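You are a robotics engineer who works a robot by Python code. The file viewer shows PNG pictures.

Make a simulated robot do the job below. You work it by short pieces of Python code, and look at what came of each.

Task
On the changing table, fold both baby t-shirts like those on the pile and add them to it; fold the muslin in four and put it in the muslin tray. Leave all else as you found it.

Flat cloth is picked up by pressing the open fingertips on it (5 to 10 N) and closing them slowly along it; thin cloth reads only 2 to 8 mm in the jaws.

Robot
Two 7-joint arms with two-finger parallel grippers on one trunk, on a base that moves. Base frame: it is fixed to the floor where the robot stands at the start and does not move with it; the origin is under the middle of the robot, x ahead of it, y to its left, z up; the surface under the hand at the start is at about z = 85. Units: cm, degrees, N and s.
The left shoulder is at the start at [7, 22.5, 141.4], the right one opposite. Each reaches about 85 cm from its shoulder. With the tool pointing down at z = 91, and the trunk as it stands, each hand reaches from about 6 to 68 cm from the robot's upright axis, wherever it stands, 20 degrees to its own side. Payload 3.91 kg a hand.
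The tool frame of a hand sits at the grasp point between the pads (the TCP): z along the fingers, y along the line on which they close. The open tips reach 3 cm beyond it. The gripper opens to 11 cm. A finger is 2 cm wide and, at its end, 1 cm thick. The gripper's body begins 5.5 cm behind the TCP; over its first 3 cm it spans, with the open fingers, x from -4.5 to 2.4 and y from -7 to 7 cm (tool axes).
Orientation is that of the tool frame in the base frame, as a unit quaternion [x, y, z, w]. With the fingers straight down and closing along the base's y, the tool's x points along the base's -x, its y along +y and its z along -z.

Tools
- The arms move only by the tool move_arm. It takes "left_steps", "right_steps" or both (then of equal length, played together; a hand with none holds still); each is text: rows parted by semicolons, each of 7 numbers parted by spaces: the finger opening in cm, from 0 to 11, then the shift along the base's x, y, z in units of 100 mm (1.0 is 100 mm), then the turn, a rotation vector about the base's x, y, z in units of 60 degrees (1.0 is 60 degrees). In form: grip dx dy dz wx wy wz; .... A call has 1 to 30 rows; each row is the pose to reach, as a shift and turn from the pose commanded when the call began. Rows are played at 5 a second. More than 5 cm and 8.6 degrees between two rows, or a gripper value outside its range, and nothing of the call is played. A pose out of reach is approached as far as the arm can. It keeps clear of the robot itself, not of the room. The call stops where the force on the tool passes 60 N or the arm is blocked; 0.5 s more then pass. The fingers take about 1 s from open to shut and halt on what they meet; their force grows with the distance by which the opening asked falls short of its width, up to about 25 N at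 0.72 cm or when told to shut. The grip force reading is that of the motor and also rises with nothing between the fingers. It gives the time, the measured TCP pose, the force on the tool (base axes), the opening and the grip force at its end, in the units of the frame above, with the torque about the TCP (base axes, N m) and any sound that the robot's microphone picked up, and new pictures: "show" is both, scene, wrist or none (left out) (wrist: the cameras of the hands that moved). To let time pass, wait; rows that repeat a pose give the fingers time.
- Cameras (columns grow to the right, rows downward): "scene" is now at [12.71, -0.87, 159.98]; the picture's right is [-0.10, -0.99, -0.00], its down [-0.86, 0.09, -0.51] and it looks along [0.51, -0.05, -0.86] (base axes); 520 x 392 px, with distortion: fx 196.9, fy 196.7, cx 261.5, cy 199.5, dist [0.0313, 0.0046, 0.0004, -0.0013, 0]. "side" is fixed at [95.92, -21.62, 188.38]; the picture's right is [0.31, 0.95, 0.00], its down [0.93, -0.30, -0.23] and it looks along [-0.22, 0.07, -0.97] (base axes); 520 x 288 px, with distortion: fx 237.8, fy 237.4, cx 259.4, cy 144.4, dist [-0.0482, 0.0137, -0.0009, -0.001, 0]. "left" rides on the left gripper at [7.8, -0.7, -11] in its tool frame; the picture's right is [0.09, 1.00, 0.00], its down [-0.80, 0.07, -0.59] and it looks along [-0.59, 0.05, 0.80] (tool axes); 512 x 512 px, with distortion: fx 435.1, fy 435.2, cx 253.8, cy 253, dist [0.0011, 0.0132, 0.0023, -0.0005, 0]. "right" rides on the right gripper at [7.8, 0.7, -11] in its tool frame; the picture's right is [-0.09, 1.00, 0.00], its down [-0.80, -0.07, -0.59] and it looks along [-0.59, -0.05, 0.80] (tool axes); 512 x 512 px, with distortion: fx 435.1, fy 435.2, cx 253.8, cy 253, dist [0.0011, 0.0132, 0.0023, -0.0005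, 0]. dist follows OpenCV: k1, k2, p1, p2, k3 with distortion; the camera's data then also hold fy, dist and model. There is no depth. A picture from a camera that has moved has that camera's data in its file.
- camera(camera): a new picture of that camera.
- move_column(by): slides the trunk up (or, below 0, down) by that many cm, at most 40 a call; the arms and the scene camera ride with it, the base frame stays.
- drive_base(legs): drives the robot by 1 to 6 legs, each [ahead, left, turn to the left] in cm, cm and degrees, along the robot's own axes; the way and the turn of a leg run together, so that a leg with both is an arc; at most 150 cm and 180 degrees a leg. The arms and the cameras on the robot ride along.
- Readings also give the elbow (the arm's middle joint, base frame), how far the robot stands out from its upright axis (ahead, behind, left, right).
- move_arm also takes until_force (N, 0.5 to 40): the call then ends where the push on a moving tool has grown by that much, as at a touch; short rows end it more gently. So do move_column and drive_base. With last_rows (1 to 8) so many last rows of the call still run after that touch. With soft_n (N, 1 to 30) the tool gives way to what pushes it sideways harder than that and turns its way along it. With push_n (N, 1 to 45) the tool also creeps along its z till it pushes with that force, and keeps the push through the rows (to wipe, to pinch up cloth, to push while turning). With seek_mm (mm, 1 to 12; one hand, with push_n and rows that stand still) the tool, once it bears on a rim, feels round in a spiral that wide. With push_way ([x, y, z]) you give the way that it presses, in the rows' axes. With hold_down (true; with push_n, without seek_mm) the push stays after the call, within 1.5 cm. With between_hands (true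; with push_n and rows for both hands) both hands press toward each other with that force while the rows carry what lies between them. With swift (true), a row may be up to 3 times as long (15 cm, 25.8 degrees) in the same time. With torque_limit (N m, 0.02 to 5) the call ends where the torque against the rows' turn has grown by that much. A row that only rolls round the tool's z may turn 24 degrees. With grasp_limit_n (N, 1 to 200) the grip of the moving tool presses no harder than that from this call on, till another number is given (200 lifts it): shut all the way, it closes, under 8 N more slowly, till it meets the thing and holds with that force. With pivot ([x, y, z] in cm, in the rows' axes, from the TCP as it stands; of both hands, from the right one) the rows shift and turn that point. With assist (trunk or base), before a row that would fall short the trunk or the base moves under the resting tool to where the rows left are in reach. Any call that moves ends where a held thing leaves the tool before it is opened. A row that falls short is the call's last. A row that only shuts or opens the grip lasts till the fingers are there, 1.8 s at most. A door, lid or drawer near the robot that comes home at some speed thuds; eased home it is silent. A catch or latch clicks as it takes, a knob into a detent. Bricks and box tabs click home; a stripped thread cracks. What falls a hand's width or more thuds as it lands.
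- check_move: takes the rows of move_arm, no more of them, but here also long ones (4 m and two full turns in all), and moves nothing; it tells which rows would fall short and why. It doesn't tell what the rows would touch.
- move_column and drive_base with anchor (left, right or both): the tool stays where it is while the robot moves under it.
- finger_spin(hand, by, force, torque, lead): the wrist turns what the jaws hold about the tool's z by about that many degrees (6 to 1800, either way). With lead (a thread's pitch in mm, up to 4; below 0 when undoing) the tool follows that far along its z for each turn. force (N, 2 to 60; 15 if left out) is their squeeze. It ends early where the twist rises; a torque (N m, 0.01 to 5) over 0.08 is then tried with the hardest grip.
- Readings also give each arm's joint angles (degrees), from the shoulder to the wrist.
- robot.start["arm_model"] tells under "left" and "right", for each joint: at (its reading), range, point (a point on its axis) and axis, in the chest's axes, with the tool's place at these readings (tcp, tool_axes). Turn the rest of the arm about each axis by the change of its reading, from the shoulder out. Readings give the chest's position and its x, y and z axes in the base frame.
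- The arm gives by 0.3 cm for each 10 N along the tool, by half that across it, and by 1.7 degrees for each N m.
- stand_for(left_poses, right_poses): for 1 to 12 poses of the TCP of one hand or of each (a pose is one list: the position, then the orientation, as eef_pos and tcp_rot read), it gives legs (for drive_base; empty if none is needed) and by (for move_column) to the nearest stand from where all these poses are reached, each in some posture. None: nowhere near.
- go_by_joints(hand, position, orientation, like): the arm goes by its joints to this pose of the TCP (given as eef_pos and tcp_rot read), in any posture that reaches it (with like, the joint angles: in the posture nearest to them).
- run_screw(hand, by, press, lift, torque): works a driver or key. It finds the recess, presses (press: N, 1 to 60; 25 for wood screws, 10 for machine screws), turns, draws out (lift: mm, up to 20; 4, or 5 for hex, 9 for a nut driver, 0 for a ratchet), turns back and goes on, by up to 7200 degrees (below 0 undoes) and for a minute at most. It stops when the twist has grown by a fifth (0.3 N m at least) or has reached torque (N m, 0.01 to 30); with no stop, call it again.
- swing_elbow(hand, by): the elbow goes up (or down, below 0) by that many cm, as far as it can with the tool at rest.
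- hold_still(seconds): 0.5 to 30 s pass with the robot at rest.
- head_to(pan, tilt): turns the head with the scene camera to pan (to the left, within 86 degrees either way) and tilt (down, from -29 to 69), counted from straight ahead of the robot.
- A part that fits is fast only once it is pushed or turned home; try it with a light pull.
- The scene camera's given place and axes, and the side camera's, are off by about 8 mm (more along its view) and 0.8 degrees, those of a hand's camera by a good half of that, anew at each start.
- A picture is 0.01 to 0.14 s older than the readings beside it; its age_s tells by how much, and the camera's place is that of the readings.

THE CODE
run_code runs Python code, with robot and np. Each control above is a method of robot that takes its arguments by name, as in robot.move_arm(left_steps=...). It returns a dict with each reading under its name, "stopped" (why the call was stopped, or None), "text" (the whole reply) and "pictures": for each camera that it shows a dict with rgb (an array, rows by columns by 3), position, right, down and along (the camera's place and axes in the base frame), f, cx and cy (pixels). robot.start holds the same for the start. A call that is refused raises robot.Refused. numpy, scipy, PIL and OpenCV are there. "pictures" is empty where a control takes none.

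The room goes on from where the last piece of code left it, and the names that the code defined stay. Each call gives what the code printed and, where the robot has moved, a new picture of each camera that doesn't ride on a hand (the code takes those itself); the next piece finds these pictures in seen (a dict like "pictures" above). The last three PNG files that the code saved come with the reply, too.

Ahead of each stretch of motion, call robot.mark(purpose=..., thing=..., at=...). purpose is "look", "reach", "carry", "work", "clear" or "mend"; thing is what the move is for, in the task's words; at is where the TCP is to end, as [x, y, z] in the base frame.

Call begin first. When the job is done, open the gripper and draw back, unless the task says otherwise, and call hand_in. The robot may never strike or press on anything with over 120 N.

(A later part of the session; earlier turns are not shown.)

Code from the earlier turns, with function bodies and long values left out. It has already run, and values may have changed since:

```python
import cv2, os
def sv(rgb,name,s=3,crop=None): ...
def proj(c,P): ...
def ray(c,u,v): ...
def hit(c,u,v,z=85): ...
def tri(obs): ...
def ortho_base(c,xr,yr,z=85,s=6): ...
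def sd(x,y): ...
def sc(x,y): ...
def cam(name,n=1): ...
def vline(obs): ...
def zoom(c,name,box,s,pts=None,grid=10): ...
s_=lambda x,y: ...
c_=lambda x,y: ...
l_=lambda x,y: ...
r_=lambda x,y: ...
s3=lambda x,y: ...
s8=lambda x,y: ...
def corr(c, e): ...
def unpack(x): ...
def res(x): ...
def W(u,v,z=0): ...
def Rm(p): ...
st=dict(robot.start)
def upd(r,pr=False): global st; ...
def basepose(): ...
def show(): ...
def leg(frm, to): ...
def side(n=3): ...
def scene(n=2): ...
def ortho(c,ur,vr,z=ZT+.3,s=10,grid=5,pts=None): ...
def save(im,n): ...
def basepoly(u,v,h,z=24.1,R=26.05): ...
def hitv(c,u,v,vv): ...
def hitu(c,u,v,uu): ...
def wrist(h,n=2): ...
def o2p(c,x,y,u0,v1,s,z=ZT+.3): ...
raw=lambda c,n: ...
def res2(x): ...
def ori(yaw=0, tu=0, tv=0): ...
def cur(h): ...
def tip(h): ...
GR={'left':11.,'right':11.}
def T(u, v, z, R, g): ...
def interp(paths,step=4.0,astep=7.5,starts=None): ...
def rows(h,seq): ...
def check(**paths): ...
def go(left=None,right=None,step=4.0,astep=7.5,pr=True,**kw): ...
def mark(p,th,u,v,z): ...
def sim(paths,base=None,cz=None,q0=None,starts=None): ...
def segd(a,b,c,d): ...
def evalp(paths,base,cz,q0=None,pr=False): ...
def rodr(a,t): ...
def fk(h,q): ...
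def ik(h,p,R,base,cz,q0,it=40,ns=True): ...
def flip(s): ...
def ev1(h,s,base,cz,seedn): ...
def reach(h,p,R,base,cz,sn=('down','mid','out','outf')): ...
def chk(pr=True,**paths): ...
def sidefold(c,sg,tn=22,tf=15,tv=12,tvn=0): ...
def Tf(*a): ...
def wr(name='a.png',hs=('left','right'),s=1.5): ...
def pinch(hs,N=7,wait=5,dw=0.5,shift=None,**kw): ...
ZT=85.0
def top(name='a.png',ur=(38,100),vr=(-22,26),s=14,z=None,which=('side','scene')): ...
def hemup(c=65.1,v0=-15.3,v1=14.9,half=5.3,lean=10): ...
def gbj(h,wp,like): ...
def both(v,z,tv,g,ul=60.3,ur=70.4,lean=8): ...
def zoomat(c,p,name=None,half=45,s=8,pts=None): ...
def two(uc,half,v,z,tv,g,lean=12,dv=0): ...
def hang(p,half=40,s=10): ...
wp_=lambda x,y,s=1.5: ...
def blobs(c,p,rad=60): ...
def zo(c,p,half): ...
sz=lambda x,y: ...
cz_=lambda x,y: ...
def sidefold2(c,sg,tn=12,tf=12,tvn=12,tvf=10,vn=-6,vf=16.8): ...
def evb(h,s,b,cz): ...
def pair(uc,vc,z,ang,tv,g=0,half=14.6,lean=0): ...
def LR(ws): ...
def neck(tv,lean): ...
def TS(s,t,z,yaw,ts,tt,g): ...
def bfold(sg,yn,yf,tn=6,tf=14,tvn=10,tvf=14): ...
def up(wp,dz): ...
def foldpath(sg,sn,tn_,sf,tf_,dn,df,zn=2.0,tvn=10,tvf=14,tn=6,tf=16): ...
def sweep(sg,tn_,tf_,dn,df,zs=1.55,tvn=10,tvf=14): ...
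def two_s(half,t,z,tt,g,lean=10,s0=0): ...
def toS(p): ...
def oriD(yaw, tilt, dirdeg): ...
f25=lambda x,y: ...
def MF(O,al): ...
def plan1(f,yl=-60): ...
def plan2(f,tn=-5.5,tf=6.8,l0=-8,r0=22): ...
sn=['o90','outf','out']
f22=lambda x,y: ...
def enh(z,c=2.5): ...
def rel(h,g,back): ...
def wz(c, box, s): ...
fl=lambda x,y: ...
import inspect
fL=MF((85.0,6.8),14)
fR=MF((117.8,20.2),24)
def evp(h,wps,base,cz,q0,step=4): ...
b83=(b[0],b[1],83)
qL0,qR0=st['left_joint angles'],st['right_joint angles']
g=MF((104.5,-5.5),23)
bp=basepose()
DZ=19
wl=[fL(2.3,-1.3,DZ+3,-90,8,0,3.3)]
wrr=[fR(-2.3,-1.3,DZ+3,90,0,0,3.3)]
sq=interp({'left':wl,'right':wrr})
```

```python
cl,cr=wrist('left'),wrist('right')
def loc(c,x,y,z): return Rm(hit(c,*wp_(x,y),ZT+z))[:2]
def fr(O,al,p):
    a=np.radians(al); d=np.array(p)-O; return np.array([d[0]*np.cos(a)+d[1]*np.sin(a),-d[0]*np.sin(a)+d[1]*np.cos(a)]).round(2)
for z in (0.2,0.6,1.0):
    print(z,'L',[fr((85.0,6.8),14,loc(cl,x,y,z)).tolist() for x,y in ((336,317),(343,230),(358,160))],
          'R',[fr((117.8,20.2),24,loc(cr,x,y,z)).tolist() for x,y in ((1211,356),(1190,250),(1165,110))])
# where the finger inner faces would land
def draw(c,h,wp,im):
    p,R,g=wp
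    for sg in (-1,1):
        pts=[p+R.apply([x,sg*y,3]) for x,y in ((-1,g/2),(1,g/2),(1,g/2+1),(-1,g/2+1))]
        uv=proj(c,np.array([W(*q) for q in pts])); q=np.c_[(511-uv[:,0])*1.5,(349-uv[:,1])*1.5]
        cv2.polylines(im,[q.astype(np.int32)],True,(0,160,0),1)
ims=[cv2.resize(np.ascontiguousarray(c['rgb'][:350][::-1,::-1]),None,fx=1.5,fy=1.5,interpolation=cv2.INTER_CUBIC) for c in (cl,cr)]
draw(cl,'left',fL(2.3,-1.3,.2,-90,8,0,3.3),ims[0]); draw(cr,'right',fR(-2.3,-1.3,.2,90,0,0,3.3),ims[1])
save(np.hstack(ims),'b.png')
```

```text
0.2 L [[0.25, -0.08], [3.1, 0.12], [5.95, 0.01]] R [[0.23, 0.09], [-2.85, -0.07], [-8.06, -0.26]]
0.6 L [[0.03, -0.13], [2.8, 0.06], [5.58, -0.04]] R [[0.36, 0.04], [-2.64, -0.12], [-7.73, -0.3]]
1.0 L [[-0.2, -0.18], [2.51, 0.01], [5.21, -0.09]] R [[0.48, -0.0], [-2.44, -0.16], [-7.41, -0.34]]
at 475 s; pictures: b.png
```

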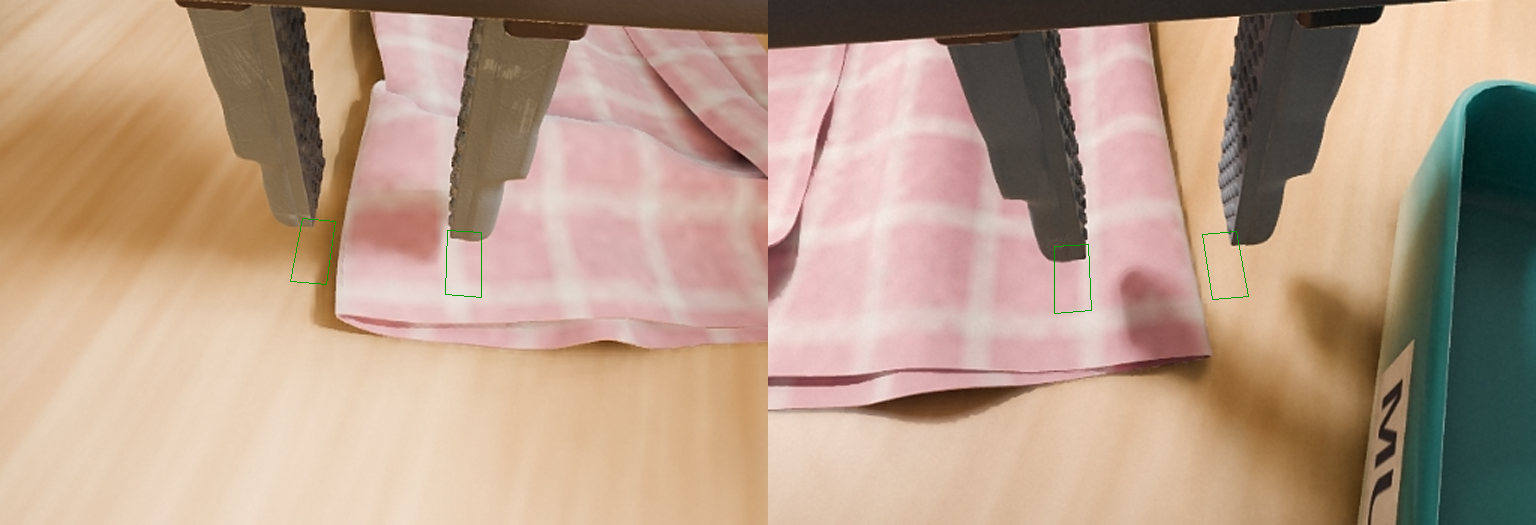

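```python
go(left=[fL(2.2,-1.25,.5,-90,8,-1.2,3.3)],right=[fR(-2.1,-1.3,.5,90,0,-1.2,3.3)],step=1.5)
pinch(['left','right'],N=7,wait=4,dw=0.4)
wr('b.png')
```

```text
["left joints allow a turn about the tool's z of: [270.0, -100.0]", "right joints allow a turn about the tool's z of: [180.0, -190.0]", 'stops so far: 1']
t 476.8 stopped None base uvh [ 94.1 -44.9  83.5] chest z 124.83 out [71.0, 26.0, 46.0, 29.0]
left uvz [87.08  6.1  88.5 ] w 3.29 ff 0.0 F [ 0.8 -1.4  0.1] elb [ 59.  -9. 120.] q [80, 37, -95, 92, -72, -6, 75]
right uvz [116.35  18.38  88.39] w 3.31 ff 0.2 F [ 1.4 -2.   1.4] elb [118. -10. 122.] q [86, -1, -124, 24, -72, 28, 0]
rows 2 {'left': [87.49, 6.15, 0.53], 'right': [116.37, 18.33, 0.39]} err {'left': 0.07, 'right': 0.2}
["left joints allow a turn about the tool's z of: [270.0, -100.0]", "right joints allow a turn about the tool's z of: [170.0, -190.0]", 'stops so far: 1', 'stopped in row 9 (left hand): the held thing left the tool; the commanded pose is now the measured one']
t 480.5 stopped stopped in row 9 (left hand): the held thing left the tool; the commanded pose is now the measured one base uvh [ 94.1 -44.9  83.5] chest z 124.82 out [71.0, 26.0, 46.0, 29.0]
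left uvz [87.23  6.16 88.27] w 1.38 ff 1.2 F [-0.3 -0.3  1.7] elb [ 59.  -9. 120.] q [80, 36, -95, 92, -72, -6, 75]
right uvz [116.3   18.42  88.2 ] w 1.45 ff 0.5 F [ 1.2 -0.9  2.7] elb [118. -10. 121.] q [85, -3, -126, 21, -72, 31, 0]
{'left': [87.64, 6.21, 0.3], 'right': [116.33, 18.35, 0.2]}
at 481 s; pictures: scene, side, b.png
```

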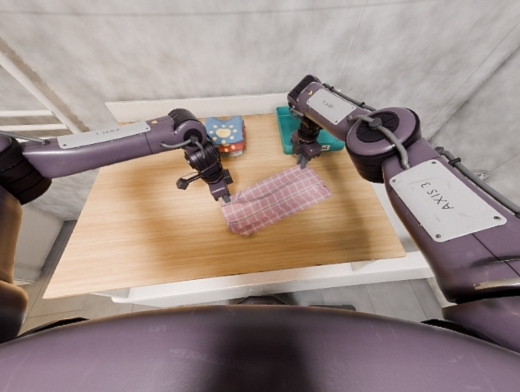

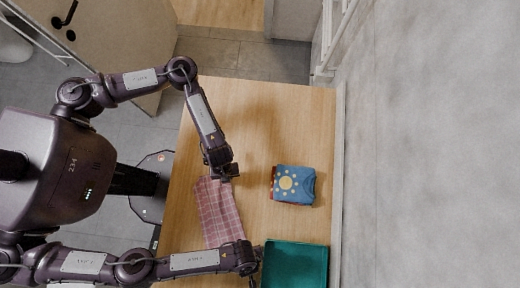

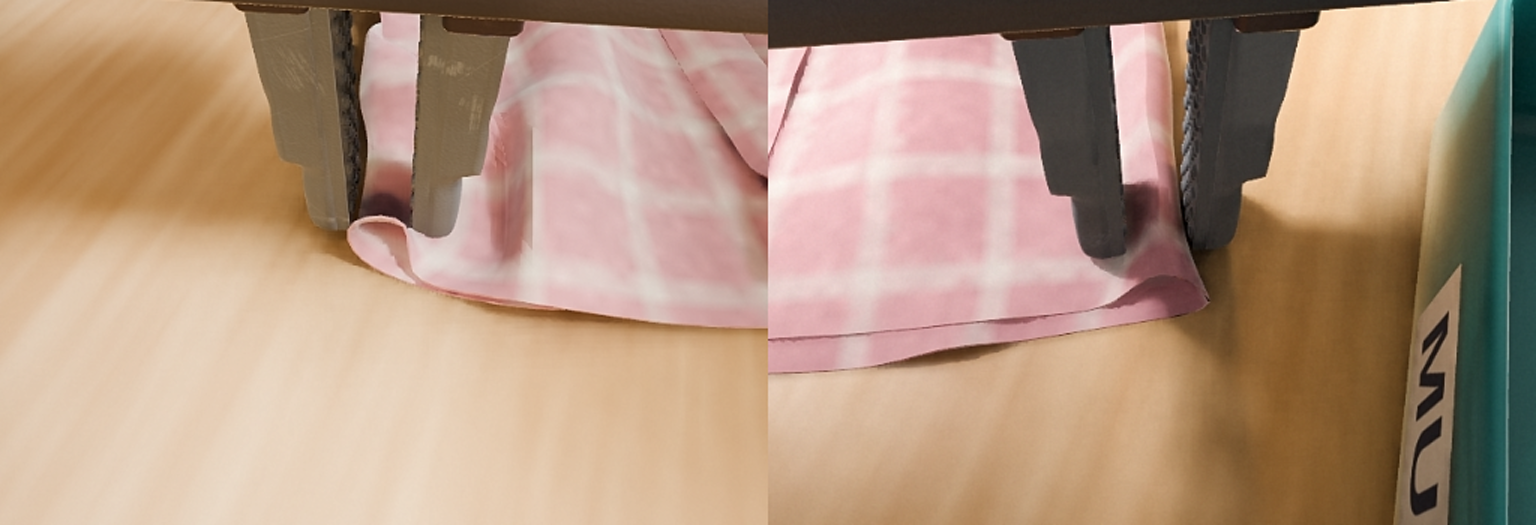

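```python
GR['left']=1.38; GR['right']=1.45
pinch(['left','right'],N=6,wait=1,dw=0.4)
wr('b.png')
```

```text
["left joints allow a turn about the tool's z of: [270.0, -100.0]", "right joints allow a turn about the tool's z of: [170.0, -190.0]", 'stops so far: 1']
t 485.8 stopped None base uvh [ 94.1 -44.9  83.5] chest z 124.84 out [71.0, 26.0, 46.0, 29.0]
left uvz [87.23  6.14 88.24] w 0.21 ff 24.6 F [-0.2 -0.8  5.7] elb [ 59.  -9. 120.] q [80, 36, -95, 92, -71, -6, 75]
right uvz [116.32  18.4   88.18] w 0.21 ff 25.3 F [ 0.5 -0.6  6.4] elb [118. -10. 121.] q [85, -2, -126, 21, -71, 30, 0]
{'left': [87.65, 6.21, 0.27], 'right': [116.35, 18.35, 0.18]}
at 486 s; pictures: scene, side, b.png
```

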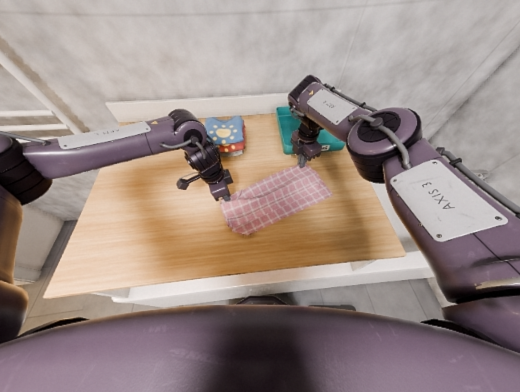

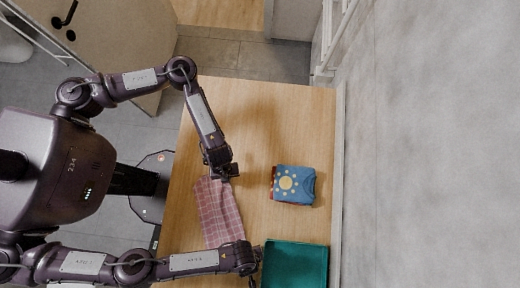

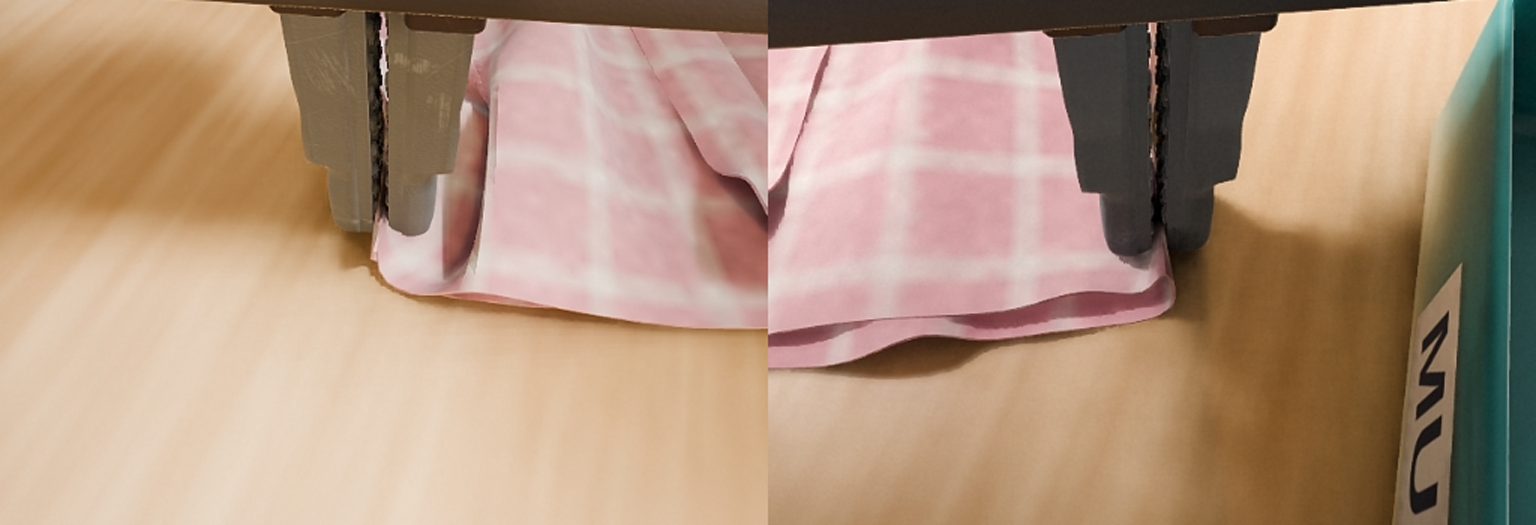

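```python
H=15.8
Lw=[g(4.6-15.6,16.6,2.5,-90,8,-1),g(4-H,11,9.5,-90,9,-6),g(2.2-H,4,17,-90,10,-10),g(-H,0.5,21.5,-90,10,-12)]
Rw=[g(4.6+15.6,16.6,2.5,90,0,-1),g(4+H,11,9.5,90,-2,-4),g(2.2+H,4,17,90,-4,-8),g(H,0.5,21.5,90,-4,-10)]
sq=interp({'left':Lw,'right':Rw},2.5); t_=chk(**sq)
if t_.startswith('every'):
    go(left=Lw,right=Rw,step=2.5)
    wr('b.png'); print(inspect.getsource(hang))
```

```text
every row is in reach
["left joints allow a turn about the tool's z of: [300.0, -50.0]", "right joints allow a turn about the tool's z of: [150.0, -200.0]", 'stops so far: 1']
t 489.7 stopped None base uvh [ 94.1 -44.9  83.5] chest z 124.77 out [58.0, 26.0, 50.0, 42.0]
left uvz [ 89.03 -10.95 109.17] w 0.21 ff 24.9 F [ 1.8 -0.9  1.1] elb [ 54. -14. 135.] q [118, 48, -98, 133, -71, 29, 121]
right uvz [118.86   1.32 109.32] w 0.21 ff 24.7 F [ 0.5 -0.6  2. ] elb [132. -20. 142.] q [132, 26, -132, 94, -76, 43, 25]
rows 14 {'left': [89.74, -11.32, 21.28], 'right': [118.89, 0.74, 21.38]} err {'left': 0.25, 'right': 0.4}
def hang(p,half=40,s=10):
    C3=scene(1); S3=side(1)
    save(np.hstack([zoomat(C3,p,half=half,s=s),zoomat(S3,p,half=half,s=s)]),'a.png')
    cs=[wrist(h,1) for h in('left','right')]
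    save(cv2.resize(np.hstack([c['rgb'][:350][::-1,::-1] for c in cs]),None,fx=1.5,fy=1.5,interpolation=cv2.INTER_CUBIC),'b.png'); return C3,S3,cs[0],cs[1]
at 491 s; pictures: scene, side, b.png
```

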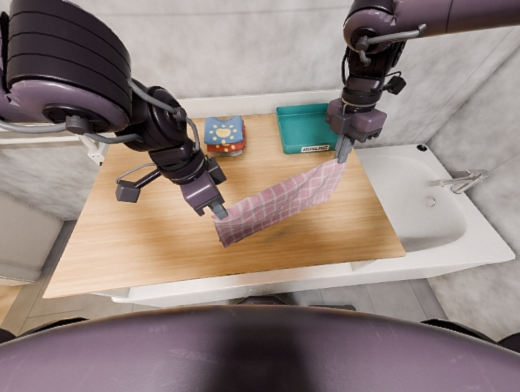

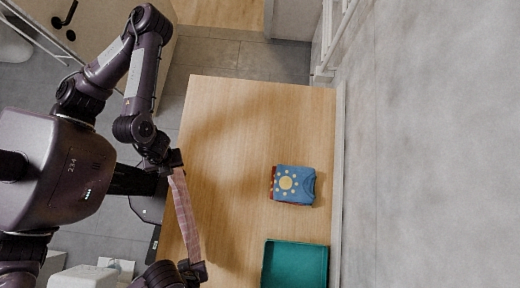

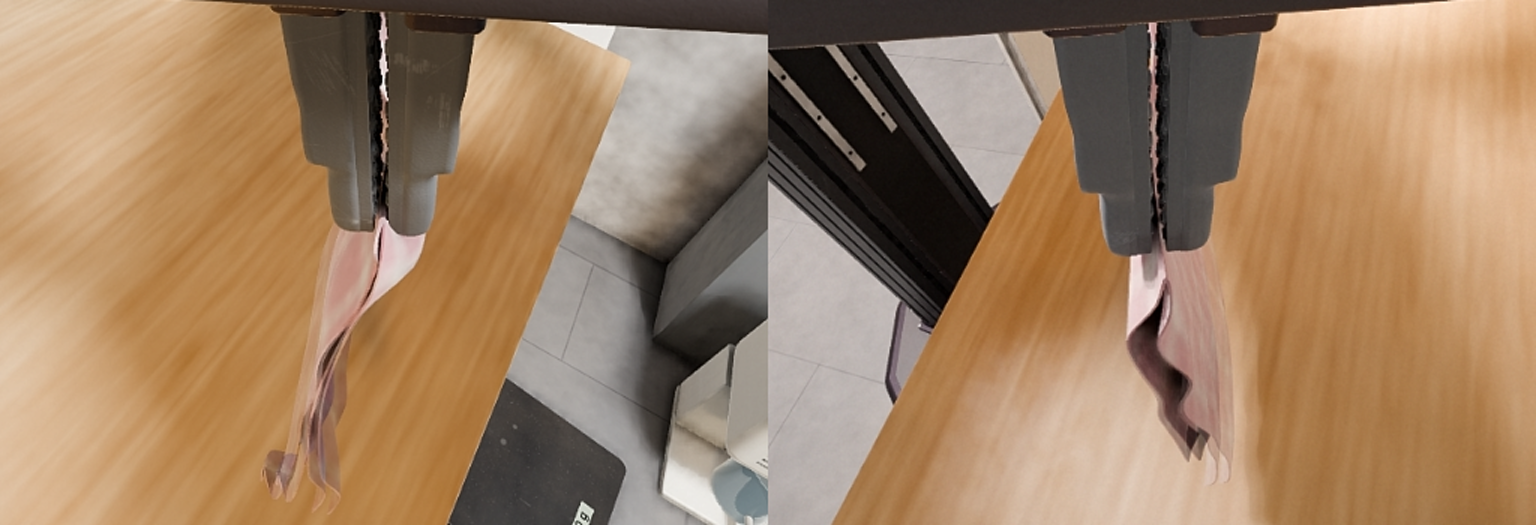

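```python
C3=scene(1); S3=side(1); cl=wrist('left',1); cr=wrist('right',1)
save(cv2.resize(C3['rgb'][140:270,195:365],None,fx=8,fy=8,interpolation=cv2.INTER_CUBIC),'a.png')
save(np.hstack([wz(cl,(140,290,340,512),3.8),wz(cr,(170,290,370,512),3.8)]),'b.png')
```

```text
at 491 s; pictures: a.png, b.png
```

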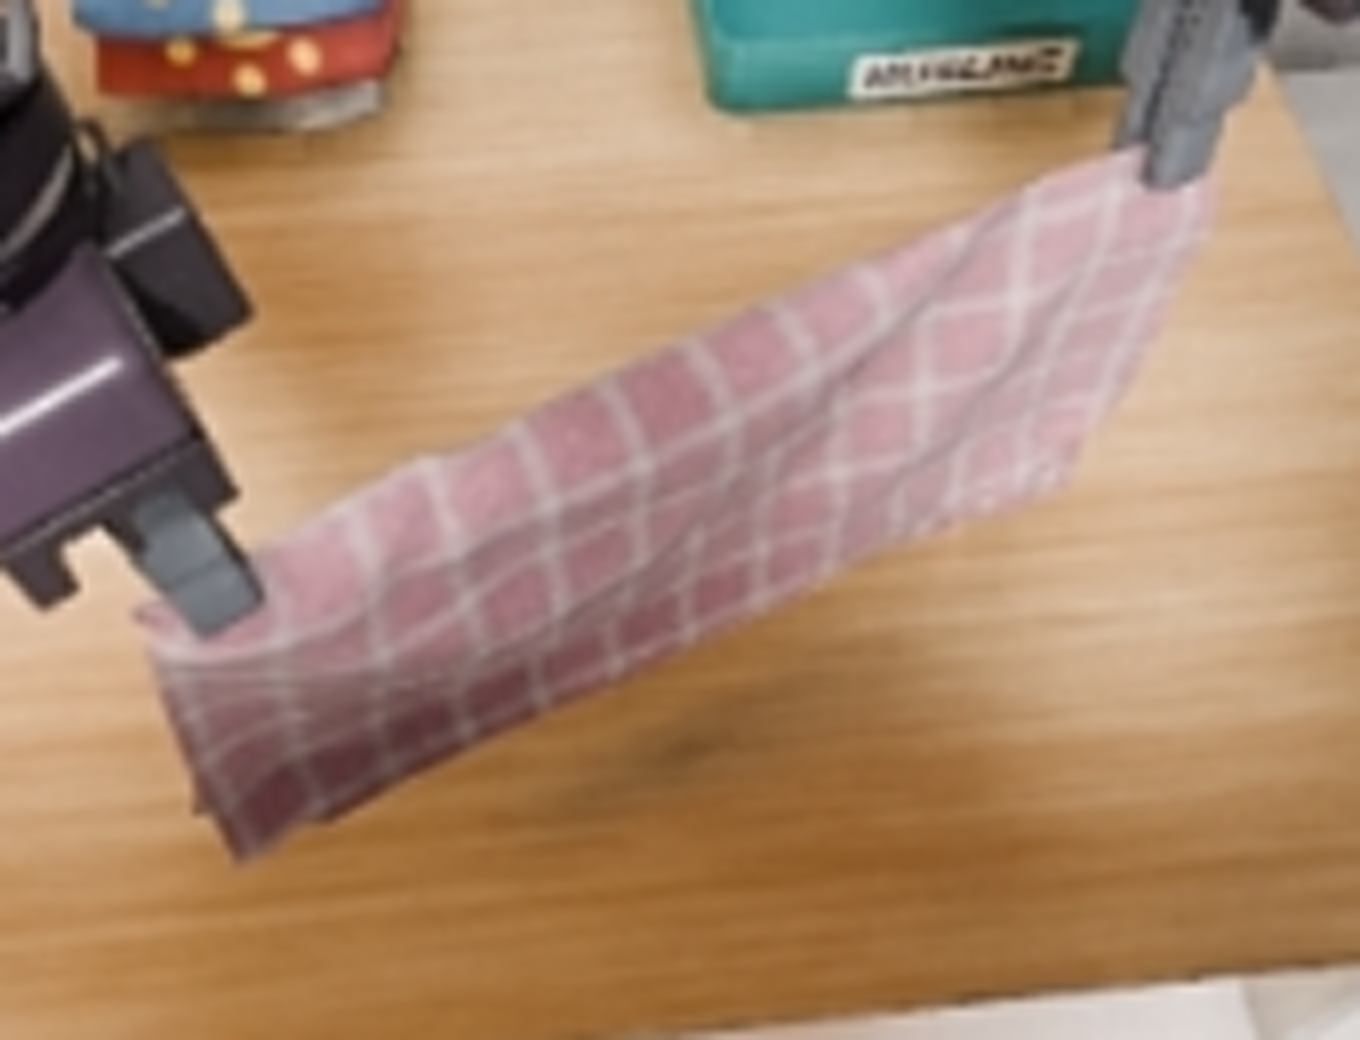

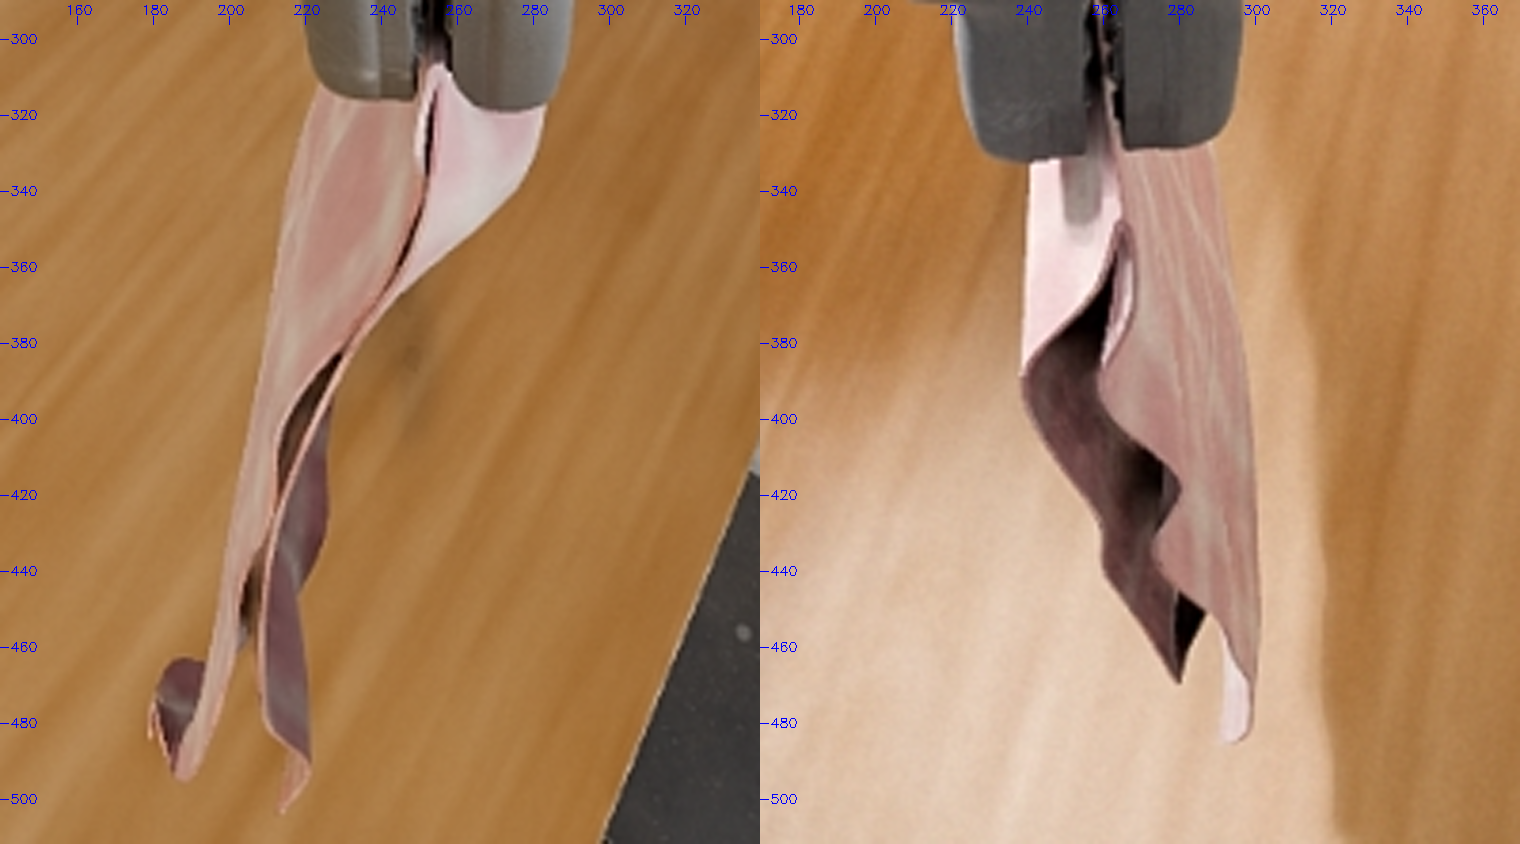

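```python
H=16.0; S0=-1.5
prof=[(-1.2,21,0),(-0.6,19.5,.1),(1.5,16.8,.25),(7.5,10,.6),(13.2,3.6,.9),(15.4,1.7,1)]
Lw=[g(S0-H,t,z,-90,10-4*k,-12-6*k) for t,z,k in prof]
Rw=[g(S0+H,t,z,90,-4+2*k,-10+0*k) for t,z,k in prof]
Lr=[g(S0-H,16.4,1.7,-90,6,-18,1.6),g(S0-H,17.0,1.7,-90,6,-18,2.6),g(S0-H,17.0,1.7,-90,6,-18,2.6),g(S0-H,18.2,4.5,-90,6,-12,2.6)]
Rr=[g(S0+H,16.4,1.7,90,-2,-10,1.6),g(S0+H,17.0,1.7,90,-2,-9,2.6),g(S0+H,17.0,1.7,90,-2,-9,2.6),g(S0+H,18.2,4.5,90,-2,-4,2.6)]
sq=interp({'left':Lw+Lr,'right':Rw+Rr},2.0); print(len(sq['left'])); chk(**sq)
print(evp('right',[(*cur('right'),0)]+Rw+Rr,basepose(),124.8,st['right_joint angles']))
print(evp('left',[(*cur('left'),0)]+Lw+Lr,basepose(),124.8,st['left_joint angles']))
```

```text
22
right hand would fall short: row 18, 19, 20 (row 18: joint 3 at its end (1 is at the shoulder); short by 0.7 cm and 0.0 degrees; another posture of the arm reaches the last pose; with assist the robot looks for a place from which the rows are in reach)
(1.01, 5, (22, 97), [93, -8, -141, 30, -66, 48, 16])
(0.01, 23, (89, 137), [104, 40, -123, 95, -61, 22, 84])
at 491 s; pictures: scene, side
```

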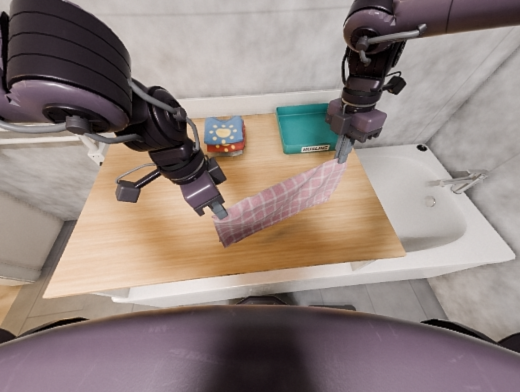

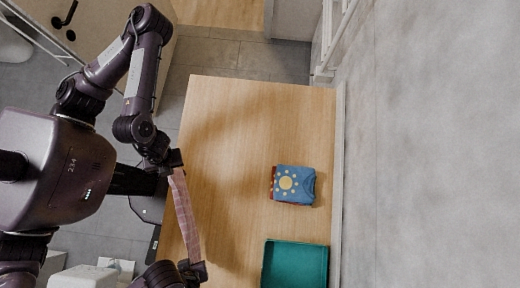

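```python
prof=[(-2.2,21,0),(-1.6,19.8,.1),(1.0,16.8,.25),(7.5,10,.6),(13.4,3.6,.9),(15.5,1.7,1)]
Lw=[g(S0-H,t,z,-90,10-4*k,-13-3*k) for t,z,k in prof]
Rw=[g(S0+H,t,z,90,-4+3*k,-10+4*k) for t,z,k in prof]
Lr=[g(S0-H,16.4,1.7,-90,6,-16,1.6),g(S0-H,17.0,1.7,-90,6,-16,2.6),g(S0-H,17.0,1.7,-90,6,-16,2.6),g(S0-H,18.2,4.5,-90,6,-12,2.6)]
Rr=[g(S0+H,16.4,1.7,90,-1,-6,1.6),g(S0+H,17.0,1.7,90,-1,-5,2.6),g(S0+H,17.0,1.7,90,-1,-5,2.6),g(S0+H,18.2,4.5,90,-1,-2,2.6)]
sq=interp({'left':Lw+Lr,'right':Rw+Rr},2.0); t_=chk(**sq)
if t_.startswith('every'):
    mark('mend','muslin (lay the half-folded strip flat)',111.5,15,1.7)
    go(left=Lw[:4],right=Rw[:4],step=[1.2,1.4,2,2])
    C3=scene(1); cl=wrist('left',1); cr=wrist('right',1)
    save(cv2.resize(C3['rgb'][140:270,185:355],None,fx=8,fy=8,interpolation=cv2.INTER_CUBIC),'a.png')
    save(np.hstack([wz(cl,(180,260,512,512),2.3),wz(cr,(0,260,332,512),2.3)]),'b.png')
```

```text
every row is in reach
["left joints allow a turn about the tool's z of: [280.0, -70.0]", "right joints allow a turn about the tool's z of: [150.0, -210.0]", 'stops so far: 1']
t 493.9 stopped None base uvh [ 94.1 -44.9  83.5] chest z 124.92 out [62.0, 26.0, 51.0, 38.0]
left uvz [84.78 -4.73 97.81] w 0.21 ff 25.1 F [-0.1 -1.9 -0.8] elb [ 53. -13. 130.] q [106, 49, -112, 119, -67, 18, 99]
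right uvz [114.87   7.6   97.9 ] w 0.21 ff 25.1 F [ 1.3 -0.3  1.7] elb [128. -14. 135.] q [112, 18, -130, 79, -67, 32, 28]
rows 11 {'left': [85.45, -5.29, 9.94], 'right': [114.9, 7.2, 9.93]} err {'left': 0.17, 'right': 0.14}
at 494 s; pictures: scene, side, a.png, b.png
```

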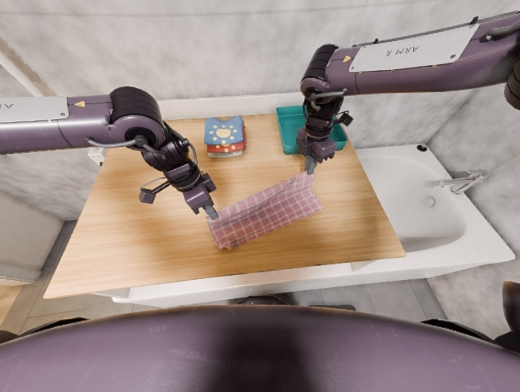

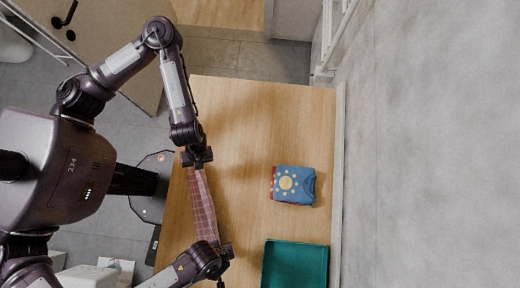

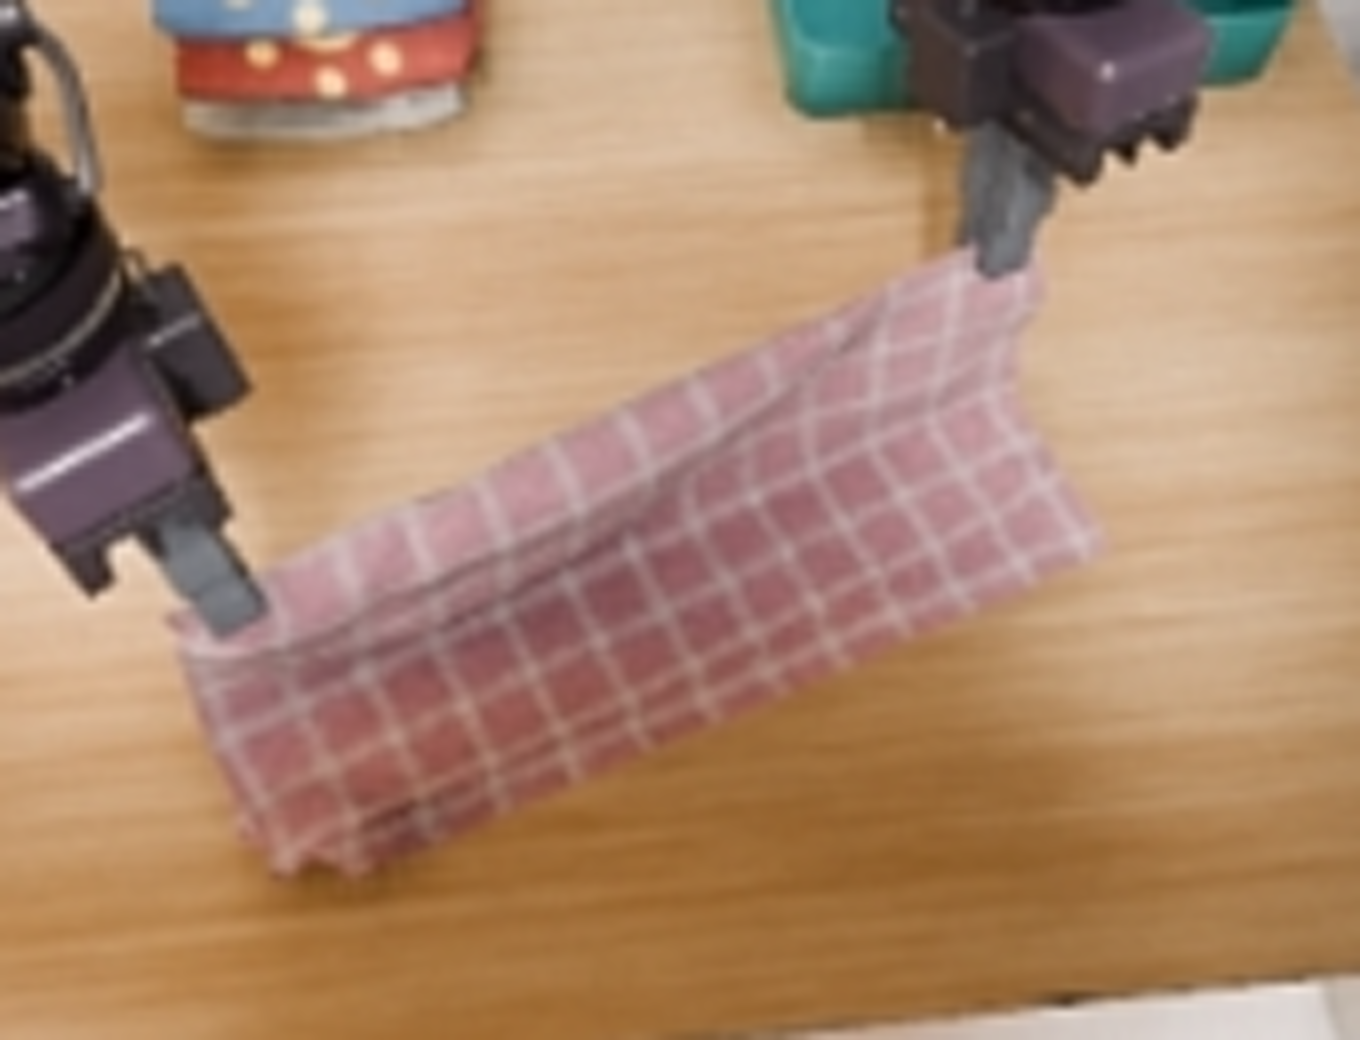

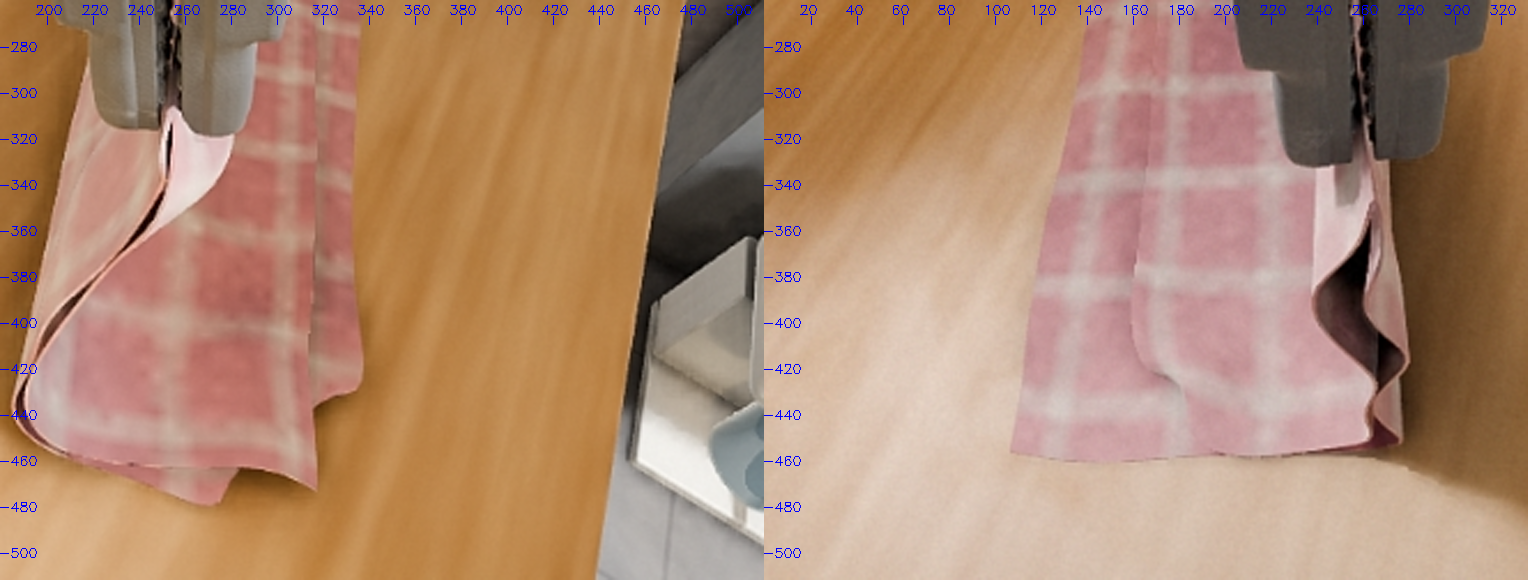

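```python
def locf(c,x,y,z=.2): return fr((104.5,-5.5),23,Rm(hit(c,511-x,511-y,ZT+z))[:2]).tolist()
print('L bottom',locf(cl,336,420),locf(cl,334,300),'top',locf(cl,314,400,.4),locf(cl,317,472,.6),'dog',locf(cl,274,478))
print('R bottom',locf(cr,107,457),locf(cr,130,330),'top',locf(cr,160,400,.4),locf(cr,166,320,.4),locf(cr,183,455,.4))
```

```text
L bottom [-17.1, 0.3] [-8.26, -0.09] top [-16.25, 1.69] [-20.23, 1.7] dog [-20.73, 3.85]
R bottom [16.15, -2.0] [8.58, -1.46] top [13.54, 0.8] [8.37, 0.94] [16.62, 2.17]
at 494 s; pictures: none, as the robot has not moved
```

```python
Lw2=[g(S0-H,15.6,4.0,-90,6,-15),g(S0-H,18.0,1.9,-90,6,-16)]
Rw2=[g(S0+H,14.4,4.0,90,-1,-7),g(S0+H,16.7,1.9,90,-1,-5)]
Lr=[g(S0-H,18.7,1.7,-90,6,-16,1.6),g(S0-H,19.3,1.7,-90,6,-16,2.6),g(S0-H,19.4,1.7,-90,6,-16,2.6),g(S0-H,19.5,1.7,-90,6,-16,2.6),g(S0-H,20.8,4.5,-90,6,-12,2.6)]
Rr=[g(S0+H,17.4,1.7,90,-1,-4,1.6),g(S0+H,18.0,1.7,90,-1,-2,2.6),g(S0+H,18.1,1.7,90,-1,-2,2.6),g(S0+H,18.2,1.7,90,-1,-2,2.6),g(S0+H,19.5,4.5,90,-1,2,2.6)]
sq=interp({'left':Lw2+Lr,'right':Rw2+Rr},2.0); t_=chk(**sq)
if t_.startswith('every'):
    go(left=Lw2+Lr,right=Rw2+Rr,step=2)
    cs=top('a.png',ur=(70,130),vr=(-22,28),s=13); wr('b.png')
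```

```text
every row is in reach
["left joints allow a turn about the tool's z of: [260.0, -100.0]", "right joints allow a turn about the tool's z of: [170.0, -210.0]", 'stops so far: 1']
t 497.7 stopped None base uvh [ 94.1 -44.9  83.5] chest z 124.83 out [70.0, 26.0, 49.0, 30.0]
left uvz [79.73  7.18 92.45] w 2.6 ff 0.0 F [-0.7 -2.4  0.6] elb [ 57. -10. 129.] q [102, 41, -120, 90, -64, 22, 79]
right uvz [110.41  17.91  92.51] w 2.6 ff 0.0 F [ 0.7 -1.1  1.6] elb [120. -10. 127.] q [97, 2, -128, 46, -64, 30, 20]
rows 13 {'left': [80.27, 6.72, 4.53], 'right': [110.33, 17.97, 4.51]} err {'left': 0.08, 'right': 0.16}
at 498 s; pictures: scene, side, a.png, b.png
```

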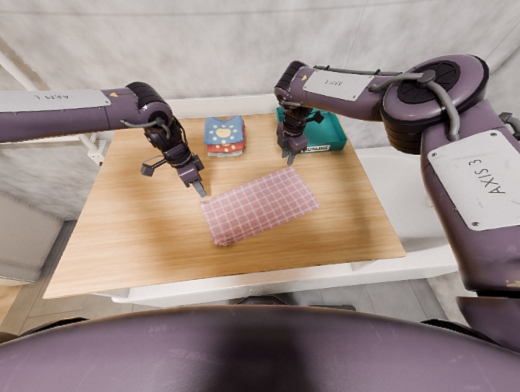

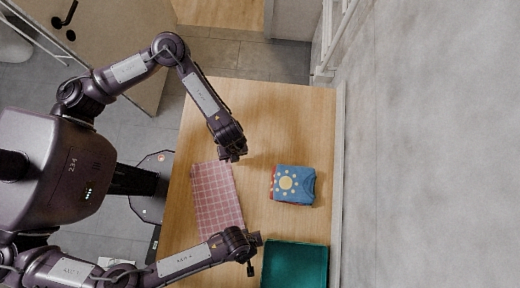

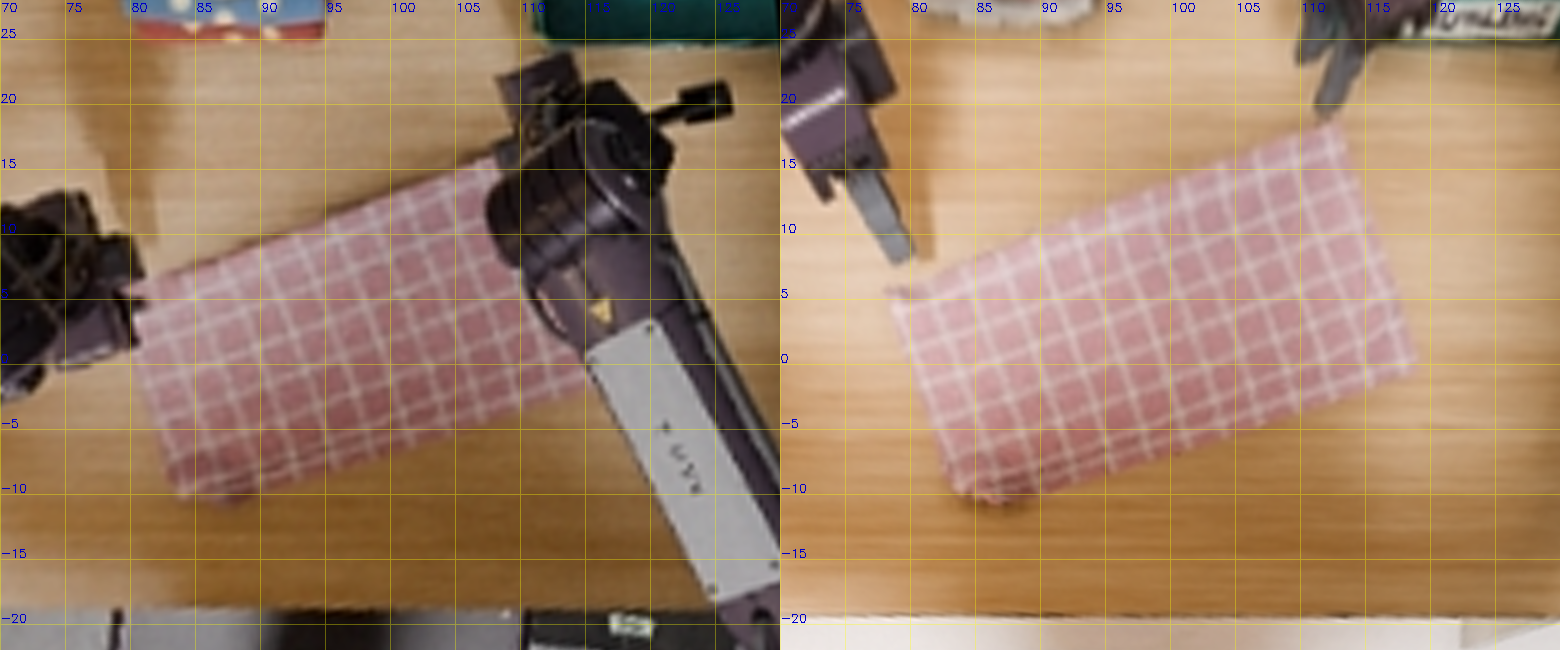

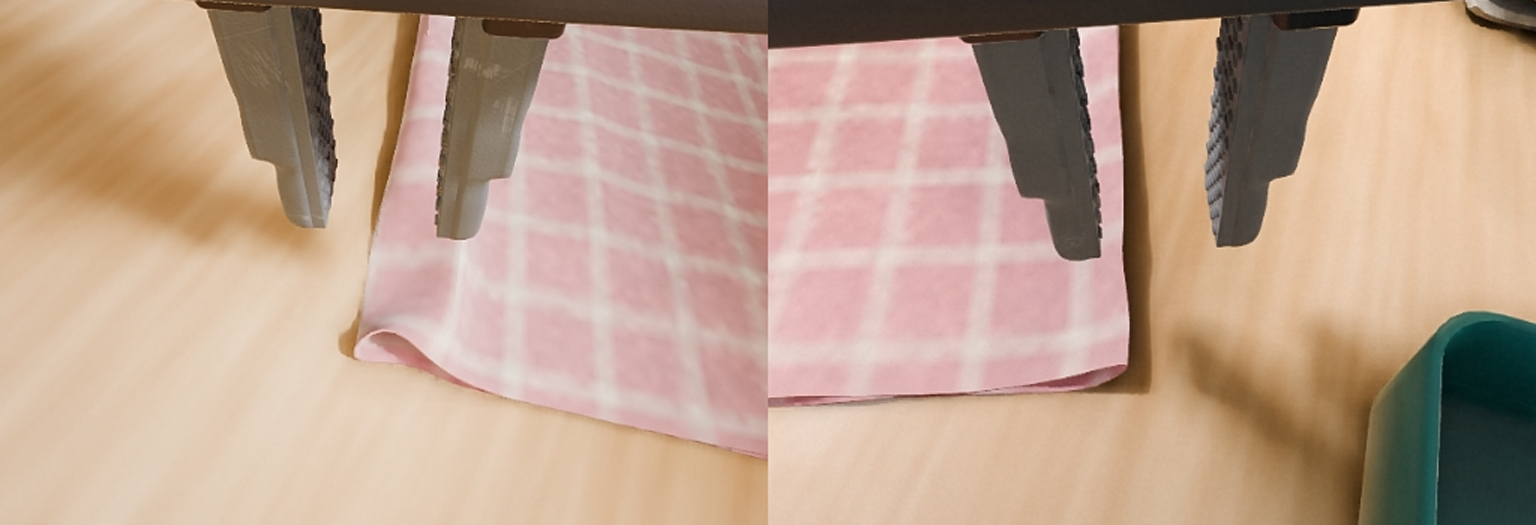

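```python
C3=scene(3); S3=side(3); cl=wrist('left',1); cr=wrist('right',1)
save(ortho(C3,(74,124),(-15,23),z=ZT+.3,s=28,grid=5),'a.png')
save(np.hstack([ortho(S3,(106,140),(20,56),z=ZT+6,s=20),ortho(C3,(106,140),(20,56),z=ZT+6,s=20)]),'b.png')
save(np.hstack([ortho(cl,(74,124),(-15,23),z=ZT+.3,s=15),ortho(cr,(74,124),(-15,23),z=ZT+.3,s=15)]),'c.png')
```

```text
at 498 s; pictures: a.png, b.png, c.png
```

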